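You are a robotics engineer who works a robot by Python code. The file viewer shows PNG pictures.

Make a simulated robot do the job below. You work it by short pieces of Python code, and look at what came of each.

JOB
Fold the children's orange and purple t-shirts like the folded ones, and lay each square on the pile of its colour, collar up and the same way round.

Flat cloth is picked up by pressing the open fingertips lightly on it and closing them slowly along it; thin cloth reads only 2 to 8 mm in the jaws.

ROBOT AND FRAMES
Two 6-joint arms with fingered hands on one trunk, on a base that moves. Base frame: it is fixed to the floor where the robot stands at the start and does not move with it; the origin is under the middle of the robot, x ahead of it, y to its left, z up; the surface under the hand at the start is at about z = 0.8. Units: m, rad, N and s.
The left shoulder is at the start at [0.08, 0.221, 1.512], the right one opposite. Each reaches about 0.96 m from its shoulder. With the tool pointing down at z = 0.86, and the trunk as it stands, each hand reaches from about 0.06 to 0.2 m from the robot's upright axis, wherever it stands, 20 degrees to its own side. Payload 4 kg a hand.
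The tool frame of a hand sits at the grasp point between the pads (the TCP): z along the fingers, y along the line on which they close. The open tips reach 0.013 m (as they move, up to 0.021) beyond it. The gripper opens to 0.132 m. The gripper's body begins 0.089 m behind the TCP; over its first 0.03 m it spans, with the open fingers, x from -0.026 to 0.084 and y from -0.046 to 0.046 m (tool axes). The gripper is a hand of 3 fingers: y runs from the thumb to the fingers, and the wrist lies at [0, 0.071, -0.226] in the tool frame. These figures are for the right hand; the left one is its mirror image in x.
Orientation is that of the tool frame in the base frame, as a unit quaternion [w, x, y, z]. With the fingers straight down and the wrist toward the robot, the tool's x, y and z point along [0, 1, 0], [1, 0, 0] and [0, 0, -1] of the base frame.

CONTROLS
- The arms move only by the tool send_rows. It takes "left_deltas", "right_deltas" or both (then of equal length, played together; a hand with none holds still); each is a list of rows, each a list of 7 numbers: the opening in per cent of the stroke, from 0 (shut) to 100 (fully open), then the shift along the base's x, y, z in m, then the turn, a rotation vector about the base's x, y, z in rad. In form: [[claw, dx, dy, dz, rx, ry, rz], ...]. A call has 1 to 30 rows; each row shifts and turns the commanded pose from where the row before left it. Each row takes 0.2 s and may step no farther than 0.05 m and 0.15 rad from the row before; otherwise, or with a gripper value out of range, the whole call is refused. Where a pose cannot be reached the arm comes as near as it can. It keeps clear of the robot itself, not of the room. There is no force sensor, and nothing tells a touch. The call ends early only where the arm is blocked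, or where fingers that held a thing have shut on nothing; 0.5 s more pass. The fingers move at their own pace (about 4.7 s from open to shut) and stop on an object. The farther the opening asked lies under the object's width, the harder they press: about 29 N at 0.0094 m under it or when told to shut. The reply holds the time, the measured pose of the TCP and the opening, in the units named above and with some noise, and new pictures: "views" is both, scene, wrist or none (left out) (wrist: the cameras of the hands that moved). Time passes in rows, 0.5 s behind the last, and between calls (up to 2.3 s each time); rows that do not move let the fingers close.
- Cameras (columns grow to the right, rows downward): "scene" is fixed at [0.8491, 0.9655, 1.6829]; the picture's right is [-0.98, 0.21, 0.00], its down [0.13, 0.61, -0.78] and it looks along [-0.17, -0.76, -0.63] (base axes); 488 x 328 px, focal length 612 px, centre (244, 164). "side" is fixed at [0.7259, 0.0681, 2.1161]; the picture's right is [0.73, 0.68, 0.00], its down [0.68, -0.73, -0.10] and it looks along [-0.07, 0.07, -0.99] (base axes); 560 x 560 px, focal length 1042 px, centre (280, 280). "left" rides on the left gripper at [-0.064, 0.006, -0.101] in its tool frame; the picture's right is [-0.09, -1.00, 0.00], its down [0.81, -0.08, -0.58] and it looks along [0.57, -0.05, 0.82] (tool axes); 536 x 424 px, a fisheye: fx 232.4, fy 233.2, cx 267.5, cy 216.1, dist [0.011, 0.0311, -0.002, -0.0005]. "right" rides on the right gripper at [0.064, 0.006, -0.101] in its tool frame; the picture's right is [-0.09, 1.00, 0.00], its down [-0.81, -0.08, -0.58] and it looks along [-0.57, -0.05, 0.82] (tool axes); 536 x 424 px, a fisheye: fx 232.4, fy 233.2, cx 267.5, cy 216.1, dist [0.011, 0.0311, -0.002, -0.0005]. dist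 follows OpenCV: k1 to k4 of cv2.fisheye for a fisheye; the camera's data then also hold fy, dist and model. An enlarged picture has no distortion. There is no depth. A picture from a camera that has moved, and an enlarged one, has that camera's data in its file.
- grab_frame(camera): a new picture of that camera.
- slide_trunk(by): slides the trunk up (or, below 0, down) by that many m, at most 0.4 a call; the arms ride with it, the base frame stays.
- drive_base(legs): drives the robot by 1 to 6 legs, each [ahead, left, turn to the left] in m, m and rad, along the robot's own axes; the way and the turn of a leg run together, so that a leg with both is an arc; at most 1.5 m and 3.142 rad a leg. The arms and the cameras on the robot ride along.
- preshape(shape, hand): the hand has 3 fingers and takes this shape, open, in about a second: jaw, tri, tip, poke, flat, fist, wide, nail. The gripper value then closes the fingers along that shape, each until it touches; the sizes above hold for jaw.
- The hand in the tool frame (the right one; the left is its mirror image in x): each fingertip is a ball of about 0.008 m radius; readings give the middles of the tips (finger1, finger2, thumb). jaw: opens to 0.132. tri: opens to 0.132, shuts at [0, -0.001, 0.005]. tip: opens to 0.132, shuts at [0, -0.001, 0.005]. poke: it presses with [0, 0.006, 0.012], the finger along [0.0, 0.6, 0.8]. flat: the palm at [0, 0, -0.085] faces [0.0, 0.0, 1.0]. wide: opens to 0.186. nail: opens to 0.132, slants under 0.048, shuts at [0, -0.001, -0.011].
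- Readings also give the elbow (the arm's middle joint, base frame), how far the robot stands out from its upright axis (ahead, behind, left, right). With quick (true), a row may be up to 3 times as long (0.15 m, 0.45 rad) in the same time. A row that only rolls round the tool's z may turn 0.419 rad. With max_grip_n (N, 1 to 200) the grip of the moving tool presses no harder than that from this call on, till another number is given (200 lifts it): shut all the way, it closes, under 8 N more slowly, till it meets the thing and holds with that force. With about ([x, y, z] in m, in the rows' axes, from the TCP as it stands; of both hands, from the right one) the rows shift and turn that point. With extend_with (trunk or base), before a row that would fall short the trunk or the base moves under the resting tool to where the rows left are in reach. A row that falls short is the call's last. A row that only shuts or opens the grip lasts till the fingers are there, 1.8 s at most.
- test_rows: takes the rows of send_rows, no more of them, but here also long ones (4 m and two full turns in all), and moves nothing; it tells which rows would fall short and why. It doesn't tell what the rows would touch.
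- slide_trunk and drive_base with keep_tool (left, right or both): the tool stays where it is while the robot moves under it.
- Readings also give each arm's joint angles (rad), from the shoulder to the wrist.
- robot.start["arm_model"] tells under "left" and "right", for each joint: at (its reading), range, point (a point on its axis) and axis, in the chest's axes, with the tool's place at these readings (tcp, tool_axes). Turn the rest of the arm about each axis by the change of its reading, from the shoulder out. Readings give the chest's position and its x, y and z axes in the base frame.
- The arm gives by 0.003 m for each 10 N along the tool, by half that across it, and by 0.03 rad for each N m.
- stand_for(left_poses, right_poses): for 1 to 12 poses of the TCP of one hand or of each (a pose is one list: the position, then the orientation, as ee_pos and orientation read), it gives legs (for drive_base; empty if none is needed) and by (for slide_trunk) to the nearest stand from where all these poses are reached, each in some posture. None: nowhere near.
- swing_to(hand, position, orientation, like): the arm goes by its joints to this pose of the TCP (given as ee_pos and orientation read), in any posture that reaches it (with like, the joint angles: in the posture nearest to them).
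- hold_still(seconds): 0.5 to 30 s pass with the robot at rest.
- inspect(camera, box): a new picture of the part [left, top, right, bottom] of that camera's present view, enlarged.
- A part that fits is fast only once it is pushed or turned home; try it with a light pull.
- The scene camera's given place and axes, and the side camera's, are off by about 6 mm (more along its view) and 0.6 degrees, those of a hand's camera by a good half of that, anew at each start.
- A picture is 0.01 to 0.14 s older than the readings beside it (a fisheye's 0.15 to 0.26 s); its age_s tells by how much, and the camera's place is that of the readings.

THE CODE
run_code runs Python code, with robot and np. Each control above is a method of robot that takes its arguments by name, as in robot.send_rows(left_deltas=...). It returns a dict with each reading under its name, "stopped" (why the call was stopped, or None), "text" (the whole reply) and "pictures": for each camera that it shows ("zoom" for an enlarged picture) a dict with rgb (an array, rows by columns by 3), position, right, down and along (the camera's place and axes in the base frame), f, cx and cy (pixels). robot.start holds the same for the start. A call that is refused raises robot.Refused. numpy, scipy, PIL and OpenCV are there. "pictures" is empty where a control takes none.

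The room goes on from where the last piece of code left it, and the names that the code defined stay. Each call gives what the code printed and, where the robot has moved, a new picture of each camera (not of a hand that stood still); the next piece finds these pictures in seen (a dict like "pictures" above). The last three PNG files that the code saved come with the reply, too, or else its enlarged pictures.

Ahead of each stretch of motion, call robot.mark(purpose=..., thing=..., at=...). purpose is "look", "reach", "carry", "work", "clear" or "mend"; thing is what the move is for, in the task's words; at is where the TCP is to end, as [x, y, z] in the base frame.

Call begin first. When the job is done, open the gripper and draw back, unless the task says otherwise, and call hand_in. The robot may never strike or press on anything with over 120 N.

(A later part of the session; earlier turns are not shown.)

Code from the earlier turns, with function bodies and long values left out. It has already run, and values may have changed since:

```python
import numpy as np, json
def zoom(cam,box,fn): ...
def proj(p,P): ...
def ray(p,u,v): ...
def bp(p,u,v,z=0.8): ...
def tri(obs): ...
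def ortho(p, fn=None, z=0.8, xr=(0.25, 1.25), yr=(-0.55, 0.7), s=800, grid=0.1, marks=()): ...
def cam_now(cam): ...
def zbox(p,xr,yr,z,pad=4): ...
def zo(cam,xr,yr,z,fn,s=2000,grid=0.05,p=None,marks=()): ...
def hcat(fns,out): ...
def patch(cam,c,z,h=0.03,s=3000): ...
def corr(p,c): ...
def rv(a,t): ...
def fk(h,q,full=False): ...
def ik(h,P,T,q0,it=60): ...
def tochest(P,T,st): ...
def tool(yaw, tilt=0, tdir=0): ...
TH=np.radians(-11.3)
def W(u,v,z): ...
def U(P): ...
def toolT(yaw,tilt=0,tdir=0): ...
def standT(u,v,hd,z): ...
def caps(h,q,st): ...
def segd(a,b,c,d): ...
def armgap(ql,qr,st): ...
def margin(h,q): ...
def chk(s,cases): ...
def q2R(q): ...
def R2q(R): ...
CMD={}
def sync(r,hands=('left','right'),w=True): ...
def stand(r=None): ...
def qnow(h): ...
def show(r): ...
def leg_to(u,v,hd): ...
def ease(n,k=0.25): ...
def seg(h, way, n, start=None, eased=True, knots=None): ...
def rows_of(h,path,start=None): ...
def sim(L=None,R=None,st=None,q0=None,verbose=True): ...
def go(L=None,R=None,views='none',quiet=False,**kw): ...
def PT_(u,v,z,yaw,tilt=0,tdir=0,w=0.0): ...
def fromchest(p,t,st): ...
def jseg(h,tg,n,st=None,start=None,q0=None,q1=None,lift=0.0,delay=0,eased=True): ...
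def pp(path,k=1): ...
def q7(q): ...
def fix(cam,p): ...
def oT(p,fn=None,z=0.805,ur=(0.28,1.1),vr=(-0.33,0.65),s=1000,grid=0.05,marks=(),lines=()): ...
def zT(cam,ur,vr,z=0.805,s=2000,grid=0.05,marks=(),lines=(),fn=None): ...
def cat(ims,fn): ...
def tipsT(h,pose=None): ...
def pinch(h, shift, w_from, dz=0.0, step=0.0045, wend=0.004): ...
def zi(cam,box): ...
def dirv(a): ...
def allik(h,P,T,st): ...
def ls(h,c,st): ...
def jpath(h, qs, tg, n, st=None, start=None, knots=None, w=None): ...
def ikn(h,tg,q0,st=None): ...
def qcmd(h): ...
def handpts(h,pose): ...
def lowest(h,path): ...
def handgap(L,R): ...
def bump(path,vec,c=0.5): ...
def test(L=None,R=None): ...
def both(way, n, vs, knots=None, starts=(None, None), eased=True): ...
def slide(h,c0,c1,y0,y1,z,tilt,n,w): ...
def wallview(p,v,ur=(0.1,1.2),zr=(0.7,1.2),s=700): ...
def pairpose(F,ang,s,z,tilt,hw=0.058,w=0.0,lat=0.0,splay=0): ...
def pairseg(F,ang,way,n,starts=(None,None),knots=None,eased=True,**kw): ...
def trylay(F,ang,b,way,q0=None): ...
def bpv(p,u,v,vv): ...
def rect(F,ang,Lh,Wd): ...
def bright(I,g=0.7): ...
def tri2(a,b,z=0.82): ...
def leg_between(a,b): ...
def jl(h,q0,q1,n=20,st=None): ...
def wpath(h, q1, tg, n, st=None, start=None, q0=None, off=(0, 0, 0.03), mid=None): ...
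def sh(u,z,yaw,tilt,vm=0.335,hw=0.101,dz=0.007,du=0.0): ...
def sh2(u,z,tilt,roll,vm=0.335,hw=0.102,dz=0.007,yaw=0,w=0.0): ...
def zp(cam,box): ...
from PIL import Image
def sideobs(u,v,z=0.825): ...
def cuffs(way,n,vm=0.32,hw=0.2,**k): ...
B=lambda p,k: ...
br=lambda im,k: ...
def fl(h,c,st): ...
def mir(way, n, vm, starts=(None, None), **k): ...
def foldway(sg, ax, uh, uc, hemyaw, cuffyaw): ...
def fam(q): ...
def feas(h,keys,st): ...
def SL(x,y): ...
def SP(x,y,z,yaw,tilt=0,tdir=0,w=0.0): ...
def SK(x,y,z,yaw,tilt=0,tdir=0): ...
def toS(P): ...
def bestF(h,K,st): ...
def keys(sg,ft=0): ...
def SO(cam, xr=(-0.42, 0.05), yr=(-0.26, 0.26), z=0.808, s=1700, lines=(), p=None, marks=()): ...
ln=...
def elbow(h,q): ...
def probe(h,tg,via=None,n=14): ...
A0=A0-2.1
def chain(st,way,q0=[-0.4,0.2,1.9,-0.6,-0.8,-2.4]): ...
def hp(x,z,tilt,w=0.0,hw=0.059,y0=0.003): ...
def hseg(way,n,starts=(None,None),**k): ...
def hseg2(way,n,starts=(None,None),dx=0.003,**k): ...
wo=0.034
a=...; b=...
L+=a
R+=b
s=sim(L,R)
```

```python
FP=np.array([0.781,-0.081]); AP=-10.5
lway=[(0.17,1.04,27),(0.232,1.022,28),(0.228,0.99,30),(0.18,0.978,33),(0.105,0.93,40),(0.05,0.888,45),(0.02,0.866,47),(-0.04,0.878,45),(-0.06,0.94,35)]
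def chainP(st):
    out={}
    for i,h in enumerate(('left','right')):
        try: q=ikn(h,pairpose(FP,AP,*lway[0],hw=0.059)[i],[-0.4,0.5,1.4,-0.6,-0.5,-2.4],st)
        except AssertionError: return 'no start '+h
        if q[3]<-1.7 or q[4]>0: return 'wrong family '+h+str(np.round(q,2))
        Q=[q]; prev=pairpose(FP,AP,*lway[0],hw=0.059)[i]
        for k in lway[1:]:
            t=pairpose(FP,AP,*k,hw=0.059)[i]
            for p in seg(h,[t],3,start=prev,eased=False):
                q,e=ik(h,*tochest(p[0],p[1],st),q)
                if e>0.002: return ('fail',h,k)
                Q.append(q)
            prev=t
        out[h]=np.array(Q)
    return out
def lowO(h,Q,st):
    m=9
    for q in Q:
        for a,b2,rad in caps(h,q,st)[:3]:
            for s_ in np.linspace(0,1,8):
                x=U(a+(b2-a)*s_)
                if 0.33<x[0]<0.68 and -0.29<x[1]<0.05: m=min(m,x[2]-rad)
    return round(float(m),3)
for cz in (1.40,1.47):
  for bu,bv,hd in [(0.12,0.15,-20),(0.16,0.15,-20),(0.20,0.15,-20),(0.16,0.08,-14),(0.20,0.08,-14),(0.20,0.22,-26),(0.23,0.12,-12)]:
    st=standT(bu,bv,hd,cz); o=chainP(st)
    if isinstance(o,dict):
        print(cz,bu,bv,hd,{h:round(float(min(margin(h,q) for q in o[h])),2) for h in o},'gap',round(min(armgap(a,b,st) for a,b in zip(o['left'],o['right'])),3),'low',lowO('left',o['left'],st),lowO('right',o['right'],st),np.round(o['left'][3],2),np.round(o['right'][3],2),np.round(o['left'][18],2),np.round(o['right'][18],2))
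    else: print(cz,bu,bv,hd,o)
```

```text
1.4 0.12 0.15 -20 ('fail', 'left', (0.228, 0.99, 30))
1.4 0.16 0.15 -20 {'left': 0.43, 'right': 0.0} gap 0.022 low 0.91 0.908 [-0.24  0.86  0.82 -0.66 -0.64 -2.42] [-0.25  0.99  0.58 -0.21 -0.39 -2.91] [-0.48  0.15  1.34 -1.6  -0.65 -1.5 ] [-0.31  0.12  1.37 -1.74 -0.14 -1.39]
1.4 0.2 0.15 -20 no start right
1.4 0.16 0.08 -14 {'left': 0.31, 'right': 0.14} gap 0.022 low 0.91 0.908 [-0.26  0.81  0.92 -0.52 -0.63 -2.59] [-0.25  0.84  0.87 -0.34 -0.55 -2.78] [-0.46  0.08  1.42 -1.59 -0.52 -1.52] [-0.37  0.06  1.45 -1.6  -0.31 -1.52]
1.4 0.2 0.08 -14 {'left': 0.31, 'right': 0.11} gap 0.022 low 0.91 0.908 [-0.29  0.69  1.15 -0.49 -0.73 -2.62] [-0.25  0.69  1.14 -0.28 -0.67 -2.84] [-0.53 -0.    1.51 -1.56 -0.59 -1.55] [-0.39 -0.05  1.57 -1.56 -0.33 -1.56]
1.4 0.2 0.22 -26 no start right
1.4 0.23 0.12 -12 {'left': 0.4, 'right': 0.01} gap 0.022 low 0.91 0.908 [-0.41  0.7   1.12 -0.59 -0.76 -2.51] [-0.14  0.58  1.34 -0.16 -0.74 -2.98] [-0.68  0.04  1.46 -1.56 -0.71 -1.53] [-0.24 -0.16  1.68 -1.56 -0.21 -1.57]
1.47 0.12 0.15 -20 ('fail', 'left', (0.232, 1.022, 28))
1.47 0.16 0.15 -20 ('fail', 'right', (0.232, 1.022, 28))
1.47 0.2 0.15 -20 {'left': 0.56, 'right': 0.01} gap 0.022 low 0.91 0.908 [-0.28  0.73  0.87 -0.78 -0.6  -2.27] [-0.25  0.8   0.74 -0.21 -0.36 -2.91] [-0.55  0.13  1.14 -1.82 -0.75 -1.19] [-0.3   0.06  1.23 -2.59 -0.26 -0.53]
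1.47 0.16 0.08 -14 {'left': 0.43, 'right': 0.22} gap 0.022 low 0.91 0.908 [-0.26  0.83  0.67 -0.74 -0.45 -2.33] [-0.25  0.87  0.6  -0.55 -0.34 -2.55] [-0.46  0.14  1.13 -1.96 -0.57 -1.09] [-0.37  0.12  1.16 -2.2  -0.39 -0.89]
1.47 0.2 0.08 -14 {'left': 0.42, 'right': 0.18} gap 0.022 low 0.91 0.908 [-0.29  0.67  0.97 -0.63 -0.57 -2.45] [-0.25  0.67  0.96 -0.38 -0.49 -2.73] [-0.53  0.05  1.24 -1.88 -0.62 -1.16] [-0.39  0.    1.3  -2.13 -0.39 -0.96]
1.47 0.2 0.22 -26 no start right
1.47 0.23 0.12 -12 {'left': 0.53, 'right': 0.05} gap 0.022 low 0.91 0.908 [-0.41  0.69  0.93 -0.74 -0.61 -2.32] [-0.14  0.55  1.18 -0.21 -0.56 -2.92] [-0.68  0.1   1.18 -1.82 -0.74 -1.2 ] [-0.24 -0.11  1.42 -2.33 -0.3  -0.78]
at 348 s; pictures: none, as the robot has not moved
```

```python
wf=0.038
L=seg('left',[hp(-0.25,0.90,-4,wf)[0],hp(-0.191,0.868,-11,wf)[0]],9); R=seg('right',[hp(-0.245,0.90,-4,wf)[1],hp(-0.186,0.868,-11,wf)[1]],9)
s=sim(L,R); print(handgap(L,R))
if s['ok'] and test(L,R):
    robot.mark(purpose='reach',thing='folded purple t-shirt, its fold',at=hp(-0.186,0.818,-11)[1][0].tolist())
    r=go(L,R)
    cat([SO('left',(-0.29,-0.13),(-0.04,0.12),z=0.815,s=3200,marks=tipsT('left')),SO('right',(-0.29,-0.13),(-0.12,0.04),z=0.815,s=3200,marks=tipsT('right'))],'hands.png')
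```

```text
rows 9 step 0.021 turn 0.038 err {'left': np.float64(0.0002), 'right': np.float64(0.0002)} margin {'left': np.float64(0.25), 'right': np.float64(0.38)} jump {'left': np.float64(0.16), 'right': np.float64(0.1)} gap 0.022@0 low 0.943 q {'left': [-0.38, -0.32, 2.0, -0.24, -1.24, -2.62], 'right': [-0.71, -0.1, 1.8, -0.29, -1.29, -2.52]}
(np.float64(0.008), 0)
every row is in reach
t 350.2 stopped None base [0.1721, 0.2675, -0.194] chest z 1.4698
  left uvz [0.4696 0.422  0.8674] err [ 0.0017  0.0005 -0.0006] rot 0.006 w 0.0367 q [-0.37 -0.31  2.   -0.24 -1.23 -2.63] tips [[-0.0118, 0.0274, 0.0045], [0.0119, 0.0276, 0.0062], [-0.0002, -0.0286, 0.0034]]
  right uvz [0.4873 0.3041 0.8679] err [ 0.001  -0.0007 -0.0001] rot 0.002 w 0.0367 q [-0.7  -0.09  1.8  -0.28 -1.29 -2.53] tips [[0.0116, 0.0272, 0.006], [-0.0115, 0.0266, 0.0058], [0.0001, -0.0277, 0.0047]]
at 350 s; pictures: scene, right, left, side, hands.png
```

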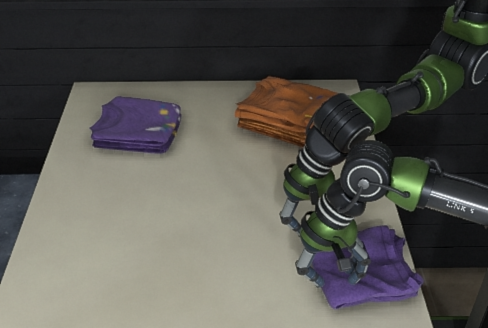

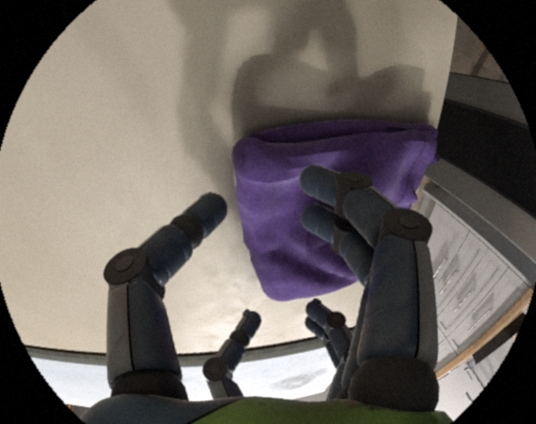

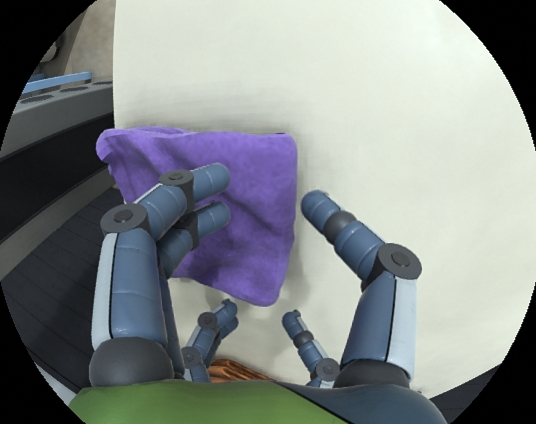

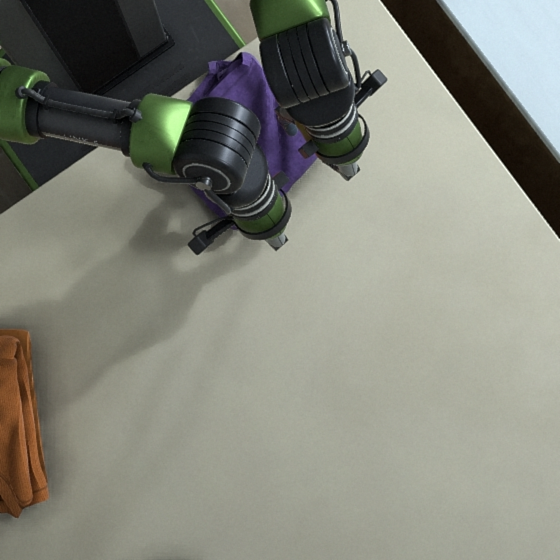

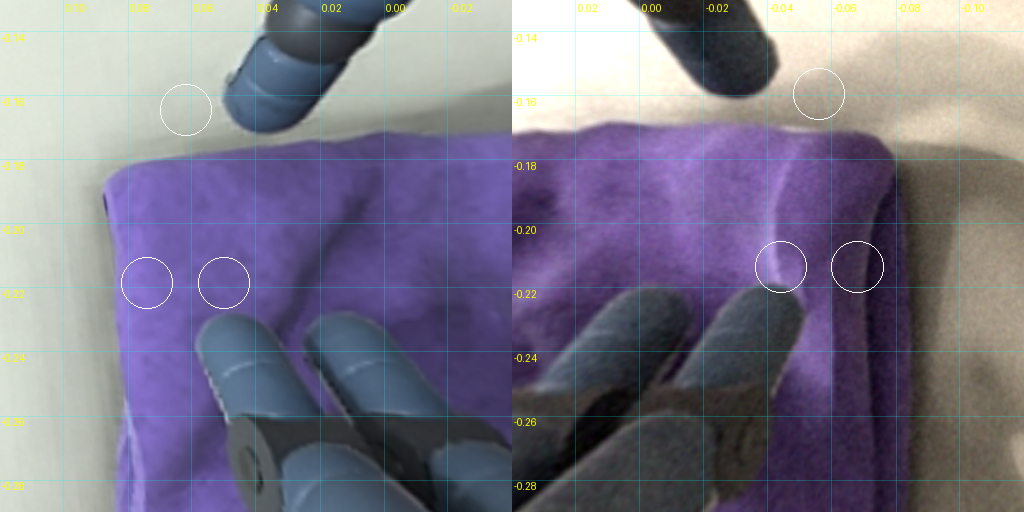

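```python
L=seg('left',[hp(-0.193,0.8183,-11,wf,0.058,0.004)[0]],6); R=seg('right',[hp(-0.186,0.8180,-11,wf,0.058,0.004)[1]],6)
s=sim(L,R)
r=go(L,R,quiet=True)
robot.mark(purpose='work',thing='folded purple t-shirt: pinch its fold',at=hp(-0.2,0.818,-11)[1][0].tolist())
L=pinch('left',-0.8*dirv(A0),wf,wend=0.012); R=pinch('right',-0.8*dirv(A0),wf,wend=0.012)
r=go(L,R)
print(toS(U(CMD['left'][0])),toS(U(CMD['right'][0])))
cat([zi('left',[190,110,350,270]),br(zi('right',[190,110,350,270]),1.6),br(zi('scene',[290,220,440,320]),1.3)],'hands.png')
```

```text
rows 6 step 0.010 turn 0.000 err {'left': np.float64(0.0002), 'right': np.float64(0.0002)} margin {'left': np.float64(0.39), 'right': np.float64(0.49)} jump {'left': np.float64(0.03), 'right': np.float64(0.03)} gap 0.020@5 low 0.893 q {'left': [-0.39, -0.31, 1.85, -0.26, -1.1, -2.58], 'right': [-0.72, -0.09, 1.65, -0.3, -1.15, -2.47]}
t 354.0 stopped None base [0.1721, 0.2675, -0.194] chest z 1.4699
  left uvz [0.457  0.4208 0.8181] err [ 0.0014  0.0008 -0.0002] rot 0.005 w 0.0165 q [-0.39 -0.33  1.87 -0.26 -1.1  -2.57] tips [[-0.012, 0.0118, 0.0031], [0.0119, 0.0117, 0.0029], [-0.0005, -0.0074, -0.0015]]
  right uvz [0.4763 0.3053 0.8191] err [ 0.0006 -0.0002  0.0011] rot 0.002 w 0.0173 q [-0.73 -0.1   1.67 -0.31 -1.16 -2.46] tips [[0.0121, 0.0117, 0.0025], [-0.0123, 0.0117, 0.0041], [-0.0006, -0.0081, -0.0011]]
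[-0.2034  0.062 ] [-0.1964 -0.054 ]
at 355 s; pictures: scene, right, left, side, hands.png
```

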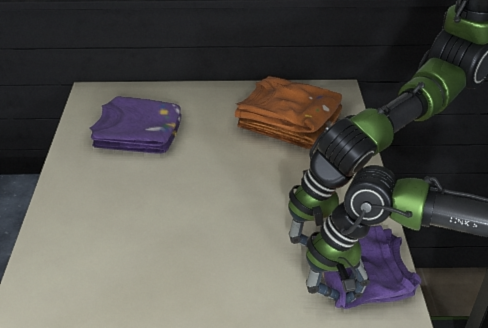

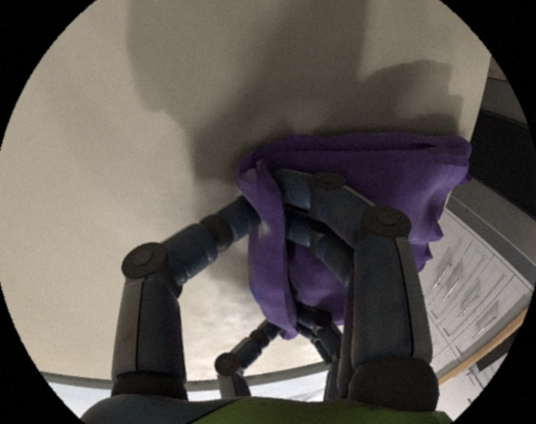

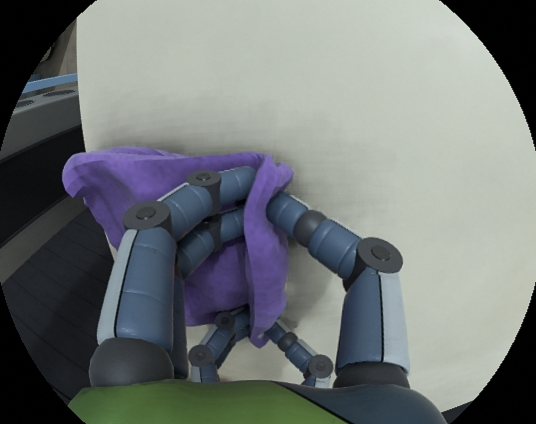

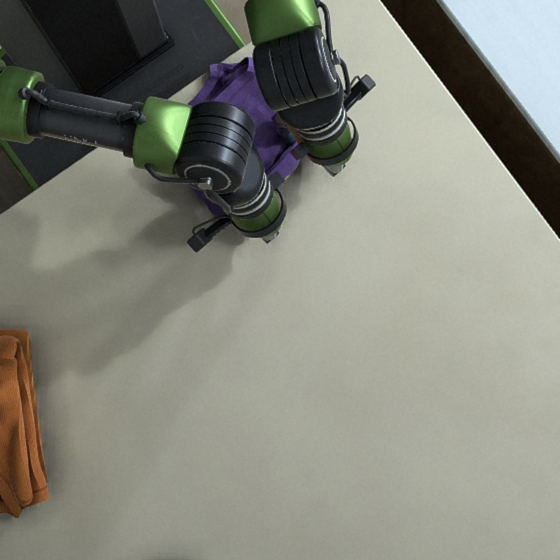

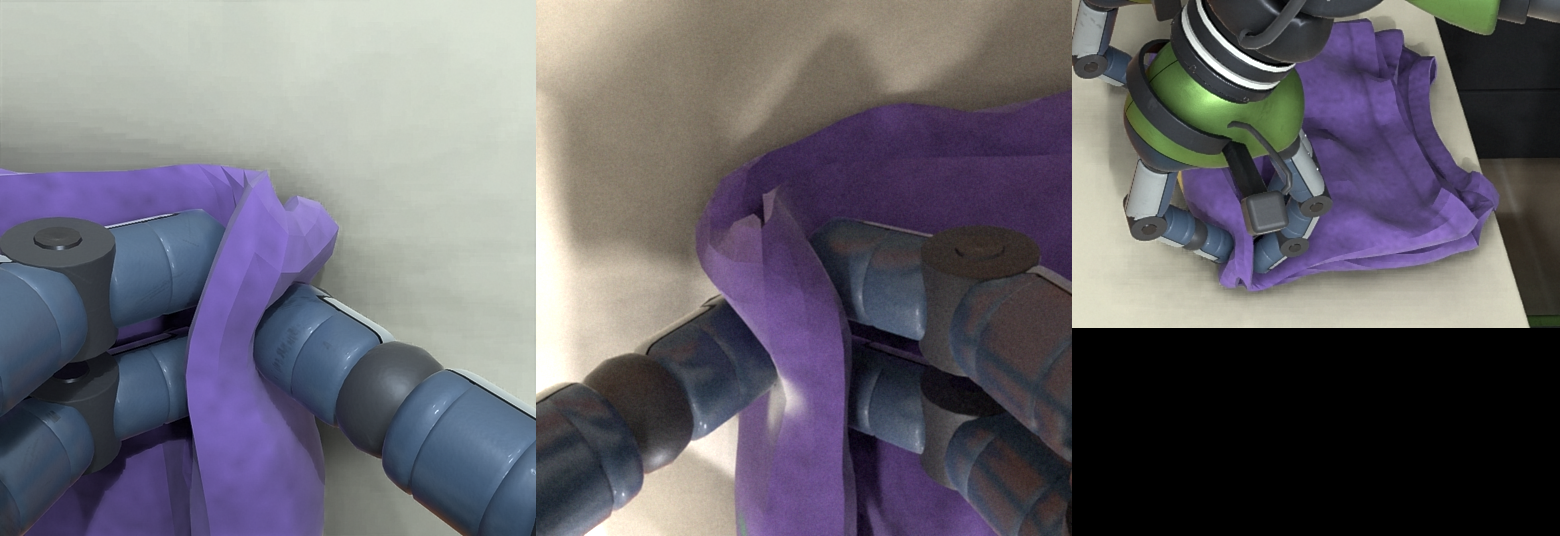

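```python
w_=[pairpose(SL(0,0.004),A0+1.5,-0.218,0.875,-5,hw=0.0585),pairpose(SL(0,0.0),A0,-0.20,0.975,8,hw=0.0585),pairpose((0.60,0.325),5,0,1.065,18,hw=0.0585),pairpose((0.735,0.285),4,0,1.09,25,hw=0.0585)]
# keep the first waypoint on the shirt's own line
w_[0]=[hp(-0.221,0.875,-5,0,0.0583,0.004)[0],hp(-0.215,0.875,-5,0,0.0583,0.004)[1]]
L=seg('left',[x[0] for x in w_],22); R=seg('right',[x[1] for x in w_],22)
s=sim(L,R); print(handgap(L,R))
if s['ok'] and test(L,R):
    robot.mark(purpose='carry',thing='folded purple t-shirt',at=R[-1][0].tolist())
    r=go(L,R)
    br(zi('scene',[100,60,340,290]),1.3).resize((976,656),Image.BICUBIC).save('o2.png')
```

```text
rows 22 step 0.030 turn 0.059 err {'left': np.float64(0.0001), 'right': np.float64(0.0001)} margin {'left': np.float64(0.17), 'right': np.float64(0.13)} jump {'left': np.float64(0.08), 'right': np.float64(0.08)} gap 0.020@0 low 0.899 q {'left': [-0.46, 0.2, 1.95, -0.53, -1.13, -2.66], 'right': [-0.35, 0.17, 1.98, -0.29, -1.06, -2.87]}
(np.float64(0.006), 0)
every row is in reach
t 361.5 stopped None base [0.1721, 0.2675, -0.194] chest z 1.4698
  left uvz [0.7325 0.3438 1.0884] err [ 0.0016  0.0004 -0.0016] rot 0.006 w 0.0154 q [-0.46  0.2   1.95 -0.53 -1.13 -2.66] tips [[-0.0122, 0.0113, 0.0037], [0.0114, 0.0112, 0.0029], [0.0001, -0.0085, -0.0002]]
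  right uvz [0.7402 0.2259 1.0896] err [ 0.0011 -0.0007 -0.0004] rot 0.004 w 0.0143 q [-0.35  0.18  1.99 -0.29 -1.06 -2.88] tips [[0.0114, 0.0101, 0.0024], [-0.012, 0.0098, 0.0028], [0.0002, -0.0092, 0.0]]
at 362 s; pictures: scene, right, left, side, o2.png
```

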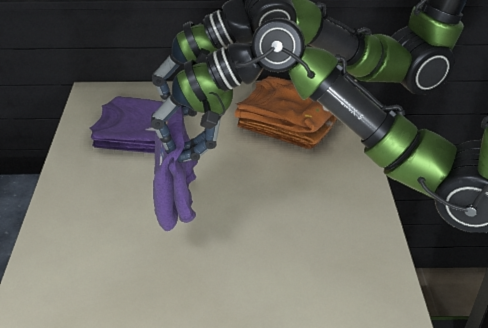

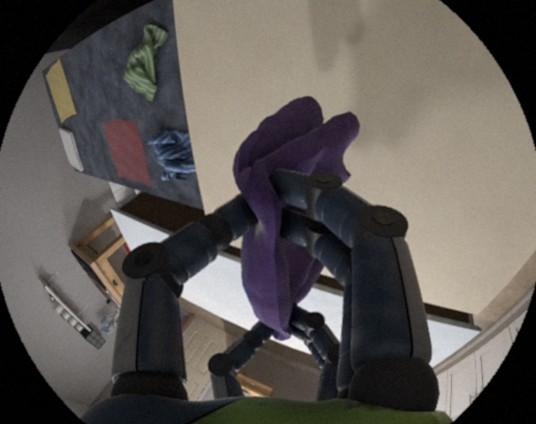

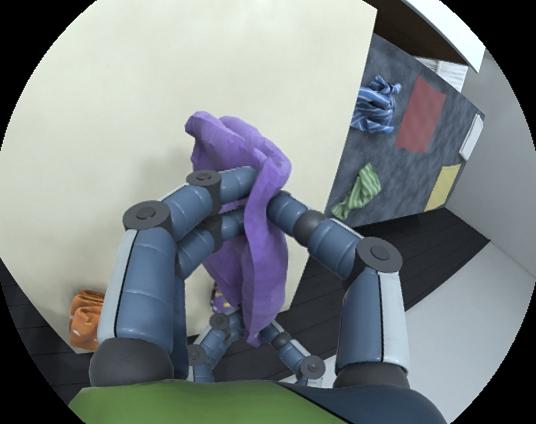

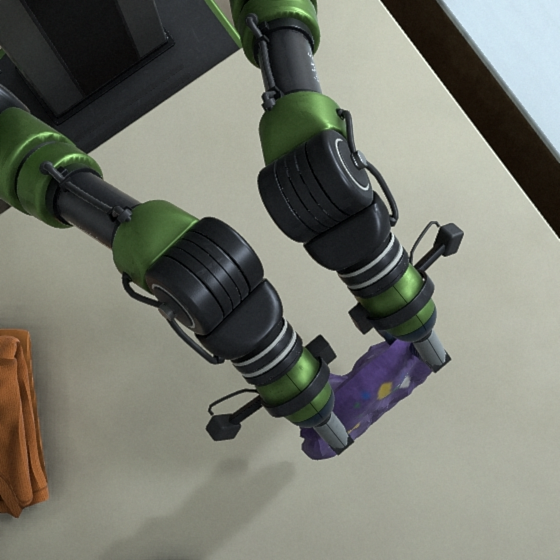

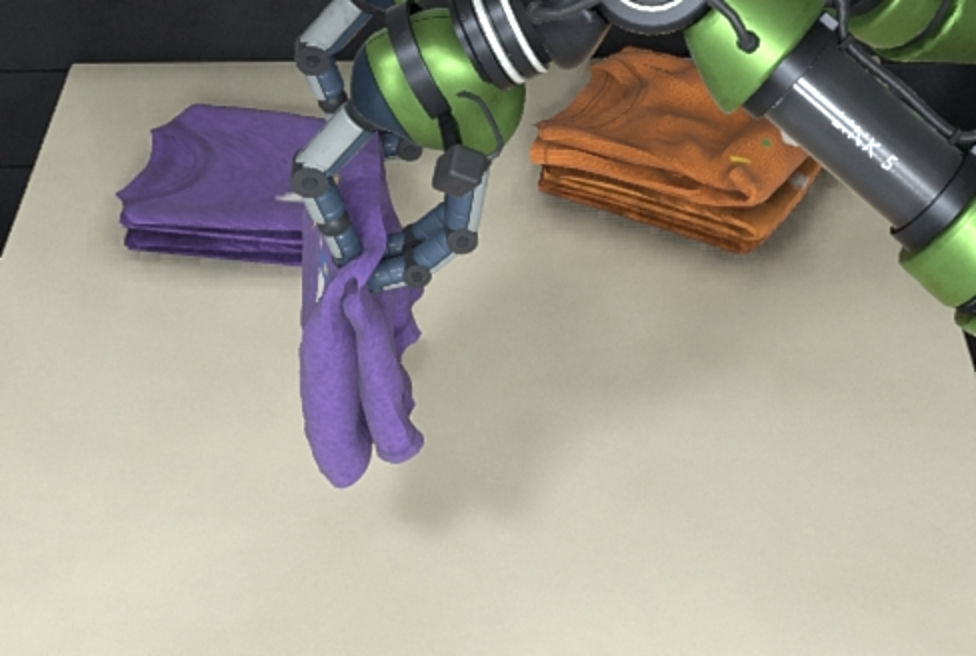

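```python
sc=fix('scene',seen['scene'])
for px in[(168,231),(189,222),(174,158)]: print(px,bpv(sc,*px,0.366))
leg=leg_to(0.17,0.09,-14); print(leg)
robot.mark(purpose='carry',thing='folded purple t-shirt to the purple pile',at=W(0.77,-0.137,1.09).tolist())
r=robot.drive_base(legs=[leg]); sync(r); show(r); print(U([*r['robot x, y, heading'][:2],0]),np.degrees(r['robot x, y, heading'][2]-TH))
```

```text
(168, 231) [0.7556 0.366  0.9275]
(189, 222) [0.7184 0.366  0.9485]
(174, 158) [0.7342 0.366  1.0877]
[0.07824208059081589, -0.198595241018872, -0.24756830075456543]
t 364.1 stopped None base [0.1834, 0.055, -0.443] chest z 1.4698
  left uvz [ 0.7818 -0.0154  1.0882] err [0. 0. 0.] rot 0.000 w 0.0154 q [-0.46  0.2   1.95 -0.53 -1.13 -2.66] tips [[-0.0122, 0.0113, 0.0037], [0.0114, 0.0112, 0.0029], [0.0001, -0.0085, -0.0002]]
  right uvz [ 0.7603 -0.1316  1.0891] err [0. 0. 0.] rot 0.000 w 0.0143 q [-0.35  0.18  1.98 -0.29 -1.06 -2.88] tips [[0.0114, 0.0101, 0.0024], [-0.012, 0.0098, 0.0028], [0.0002, -0.0092, 0.0]]
[0.1691 0.0899 0.    ] -14.082030324295468
at 364 s; pictures: scene, right, left, side
```

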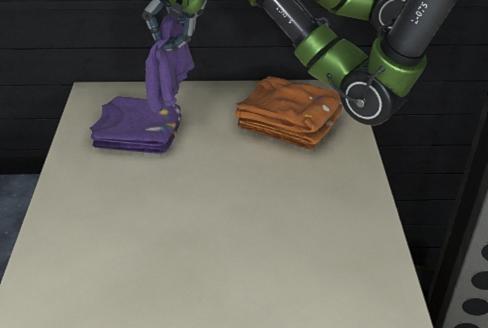

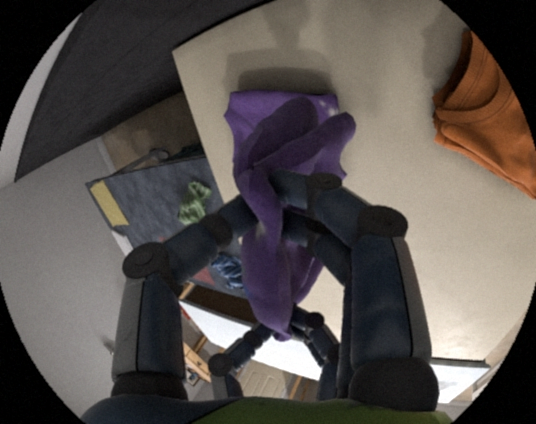

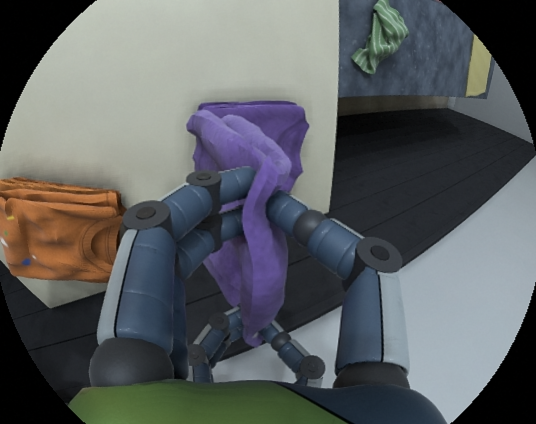

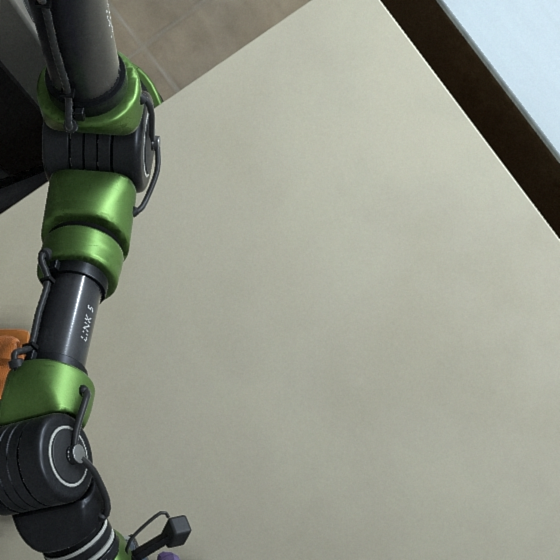

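```python
RP=rect(FP,AP,0.19,0.168)
zl=zp('left',[175,80,325,230]); zr=zp('right',[210,70,365,225])
cat([oT(zl,None,0.837,(0.74,1.02),(-0.23,0.04),2200,0.02,lines=[RP]),br(oT(zr,None,0.837,(0.74,1.02),(-0.23,0.04),2200,0.02,lines=[RP]),1.7)],'o1.png')
cat([B(zl,1),B(zr,1.8)],'o2.png')
sc=zp('scene',[80,0,230,165]); B(sc,1.3).resize((976,656),Image.BICUBIC).save('o3.png')
```

```text
at 366 s; pictures: o1.png, o2.png, o3.png
```

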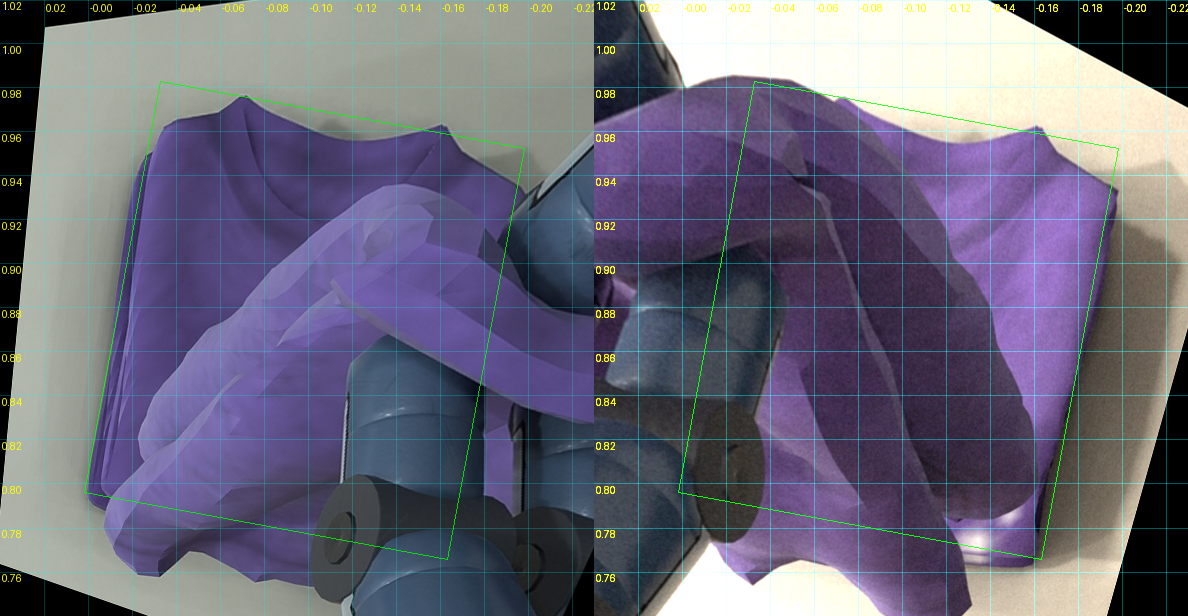

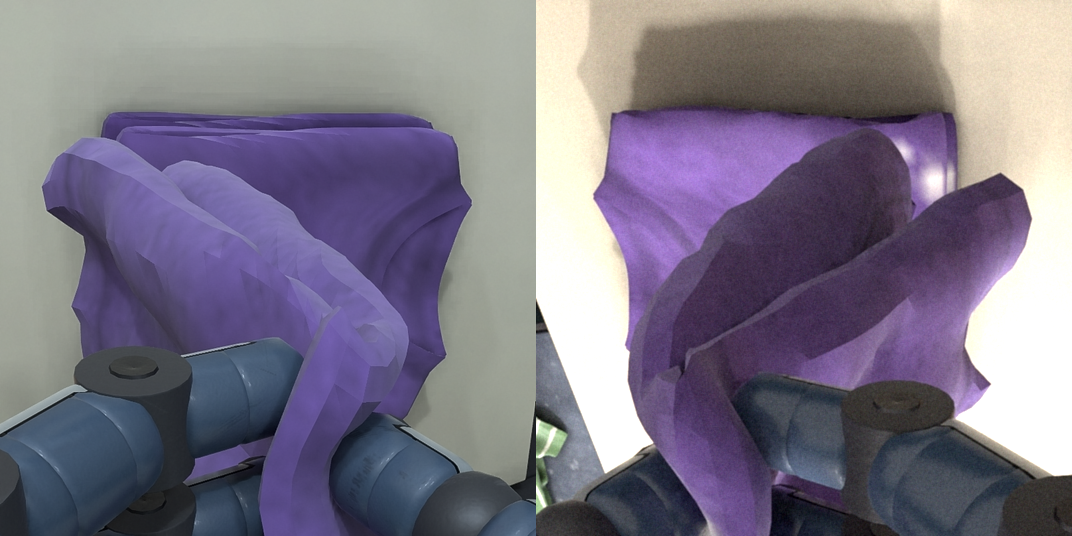

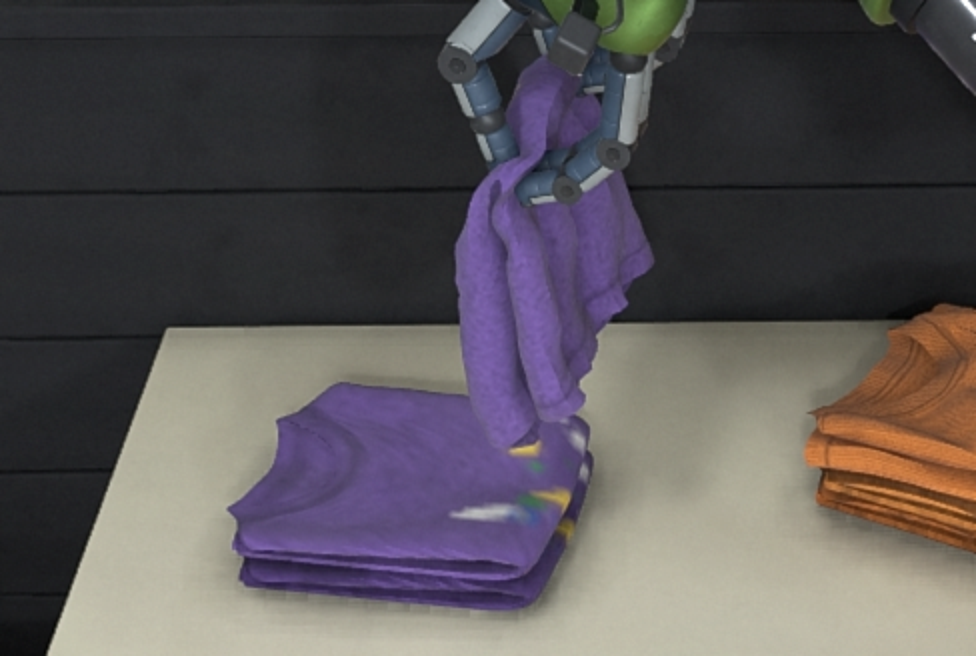

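```python
way=[(0.16,1.055,27),(0.236,1.02,28),(0.232,0.984,30),(0.182,0.974,33),(0.108,0.928,40),(0.05,0.887,45)]
L,R=pairseg(FP,AP,way,28,hw=0.0587,knots=[0,0.24,0.39,0.49,0.62,0.82,1])
s=sim(L,R); print(min(U(p)[1]-r_ for pose in R for p,r_ in handpts('right',pose)))
if s['ok'] and test(L,R) and s['low']>0.905:
    robot.mark(purpose='carry',thing='folded purple t-shirt onto the purple pile',at=R[-1][0].tolist())
    r=go(L,R)
    br(zi('scene',[70,55,230,165]),1.3).resize((976,656),Image.BICUBIC).save('o2.png')
    cat([oT(cam_now('left'),None,0.855,(0.74,1.02),(-0.23,0.04),2200,0.02,lines=[RP]),br(oT(cam_now('right'),None,0.855,(0.74,1.02),(-0.23,0.04),2200,0.02,lines=[RP]),1.7)],'o1.png')
```

```text
rows 28 step 0.030 turn 0.027 err {'left': np.float64(0.0002), 'right': np.float64(0.0002)} margin {'left': np.float64(0.34), 'right': np.float64(0.12)} jump {'left': np.float64(0.2), 'right': np.float64(0.21)} gap 0.021@27 low 0.927 q {'left': [-0.45, 0.19, 1.15, -1.79, -0.52, -1.27], 'right': [-0.33, 0.15, 1.2, -1.99, -0.29, -1.11]}
-0.2604408327023007
every row is in reach
t 372.3 stopped None base [0.1834, 0.0552, -0.441] chest z 1.4698
  left uvz [ 0.8402 -0.0303  0.8866] err [-0.0006  0.002  -0.0004] rot 0.005 w 0.0154 q [-0.45  0.18  1.17 -1.77 -0.53 -1.29] tips [[-0.0115, 0.0111, 0.002], [0.0114, 0.0112, 0.0029], [0.0001, -0.0085, -0.0002]]
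  right uvz [ 0.8191 -0.1457  0.8874] err [-0.0003  0.0021  0.0004] rot 0.003 w 0.0143 q [-0.33  0.14  1.23 -1.96 -0.29 -1.14] tips [[0.0114, 0.0101, 0.0024], [-0.012, 0.0098, 0.0028], [-0.0001, -0.0088, 0.0012]]
at 372 s; pictures: scene, right, left, side, o2.png, o1.png
```

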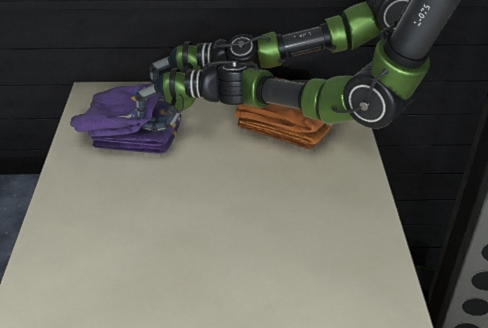

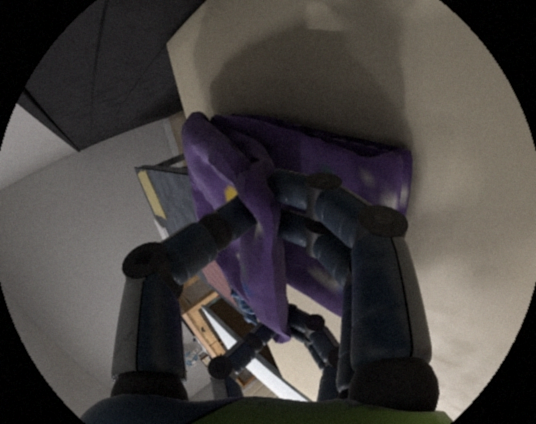

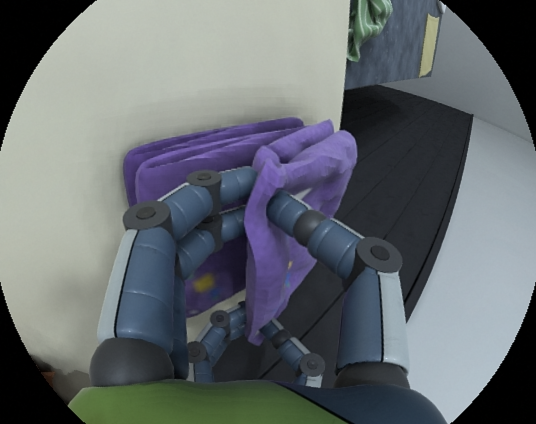

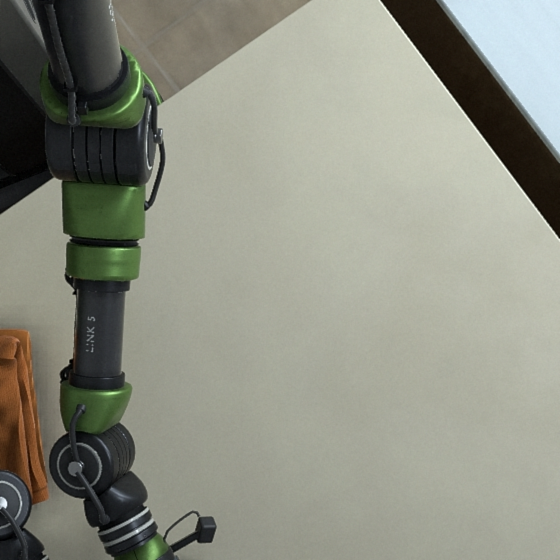

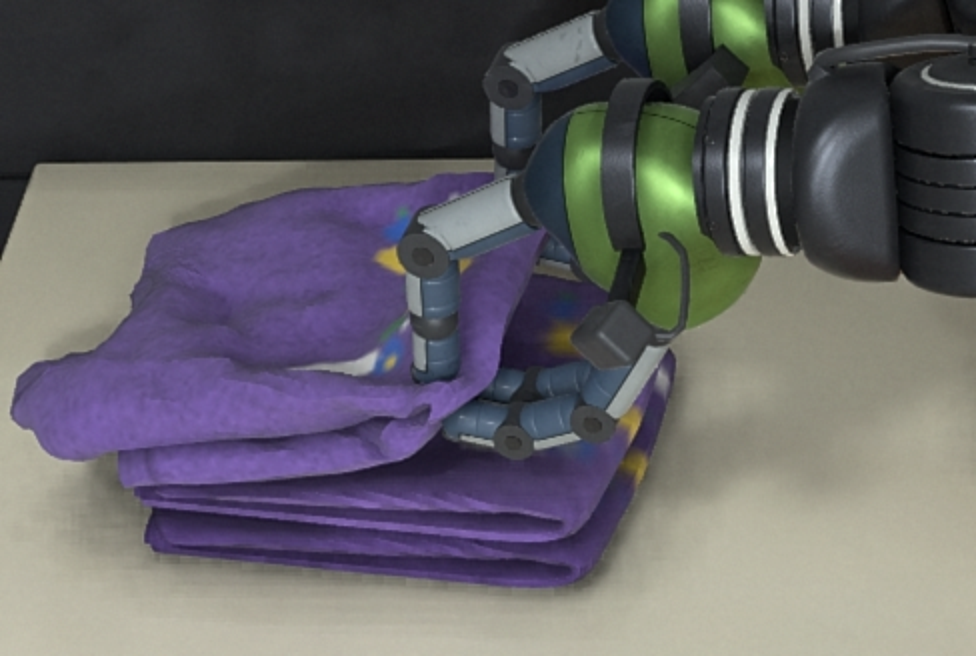

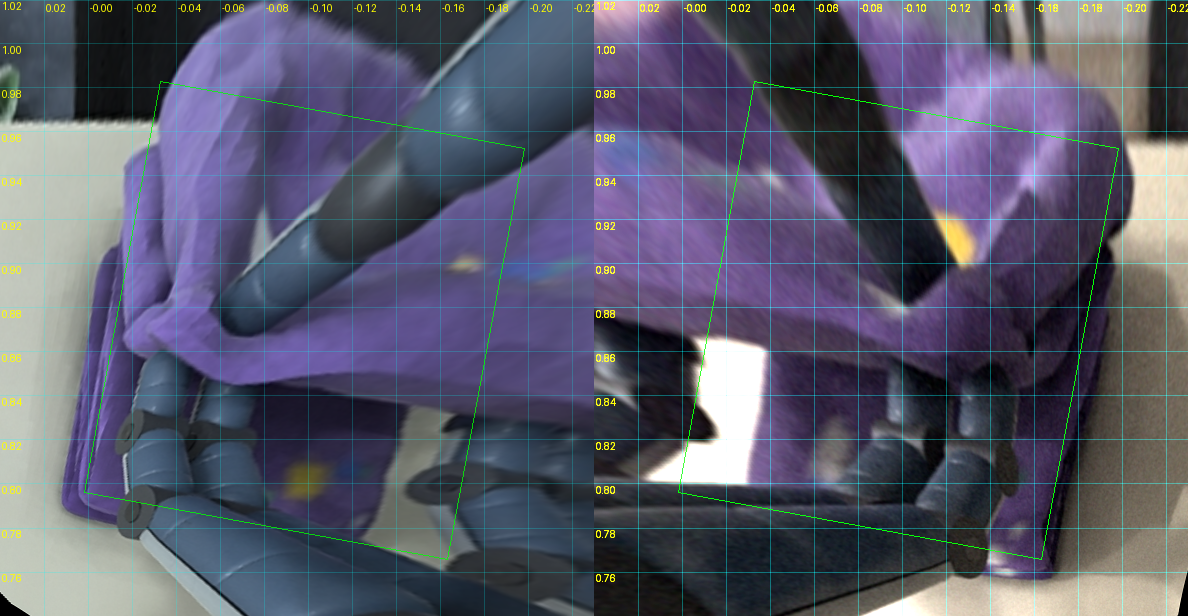

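```python
F2=FP-0.0015*dirv(AP+90)
L,R=pairseg(F2,AP,[(0.028,0.873,46),(0.011,0.865,47)],8,hw=0.0592)
s=sim(L,R)
if s['ok'] and test(L,R) and s['low']>0.9:
    robot.mark(purpose='carry',thing='folded purple t-shirt onto the purple pile',at=R[-1][0].tolist())
    r=go(L,R)
    br(zi('scene',[70,55,230,165]),1.3).resize((976,656),Image.BICUBIC).save('o2.png')
    cat([oT(cam_now('left'),None,0.855,(0.74,1.02),(-0.23,0.04),2200,0.02,lines=[RP]),br(oT(cam_now('right'),None,0.855,(0.74,1.02),(-0.23,0.04),2200,0.02,lines=[RP]),1.7),br(zT('scene',(0.74,1.02),(-0.23,0.04),0.865,2200,0.02,lines=[RP]),1.3)],'o1.png')
```

```text
rows 8 step 0.007 turn 0.006 err {'left': np.float64(0.0001), 'right': np.float64(0.0002)} margin {'left': np.float64(0.95), 'right': np.float64(0.65)} jump {'left': np.float64(0.03), 'right': np.float64(0.05)} gap 0.021@0 low 0.902 q {'left': [-0.51, 0.12, 1.15, -1.92, -0.61, -1.12], 'right': [-0.35, 0.06, 1.23, -2.21, -0.37, -0.88]}
every row is in reach
t 374.3 stopped None base [0.1834, 0.0552, -0.441] chest z 1.4698
  left uvz [ 0.8015 -0.0244  0.8657] err [-0.0008  0.0019  0.0007] rot 0.006 w 0.0154 q [-0.51  0.11  1.18 -1.9  -0.6  -1.14] tips [[-0.0115, 0.0111, 0.002], [0.0114, 0.0112, 0.0029], [0.0001, -0.0085, -0.0002]]
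  right uvz [ 0.7796 -0.1406  0.8661] err [-0.0012  0.0021  0.0011] rot 0.005 w 0.0143 q [-0.36  0.05  1.25 -2.18 -0.36 -0.92] tips [[0.0114, 0.0101, 0.0024], [-0.012, 0.0098, 0.0028], [-0.0001, -0.0088, 0.0012]]
at 375 s; pictures: scene, right, left, side, o2.png, o1.png
```

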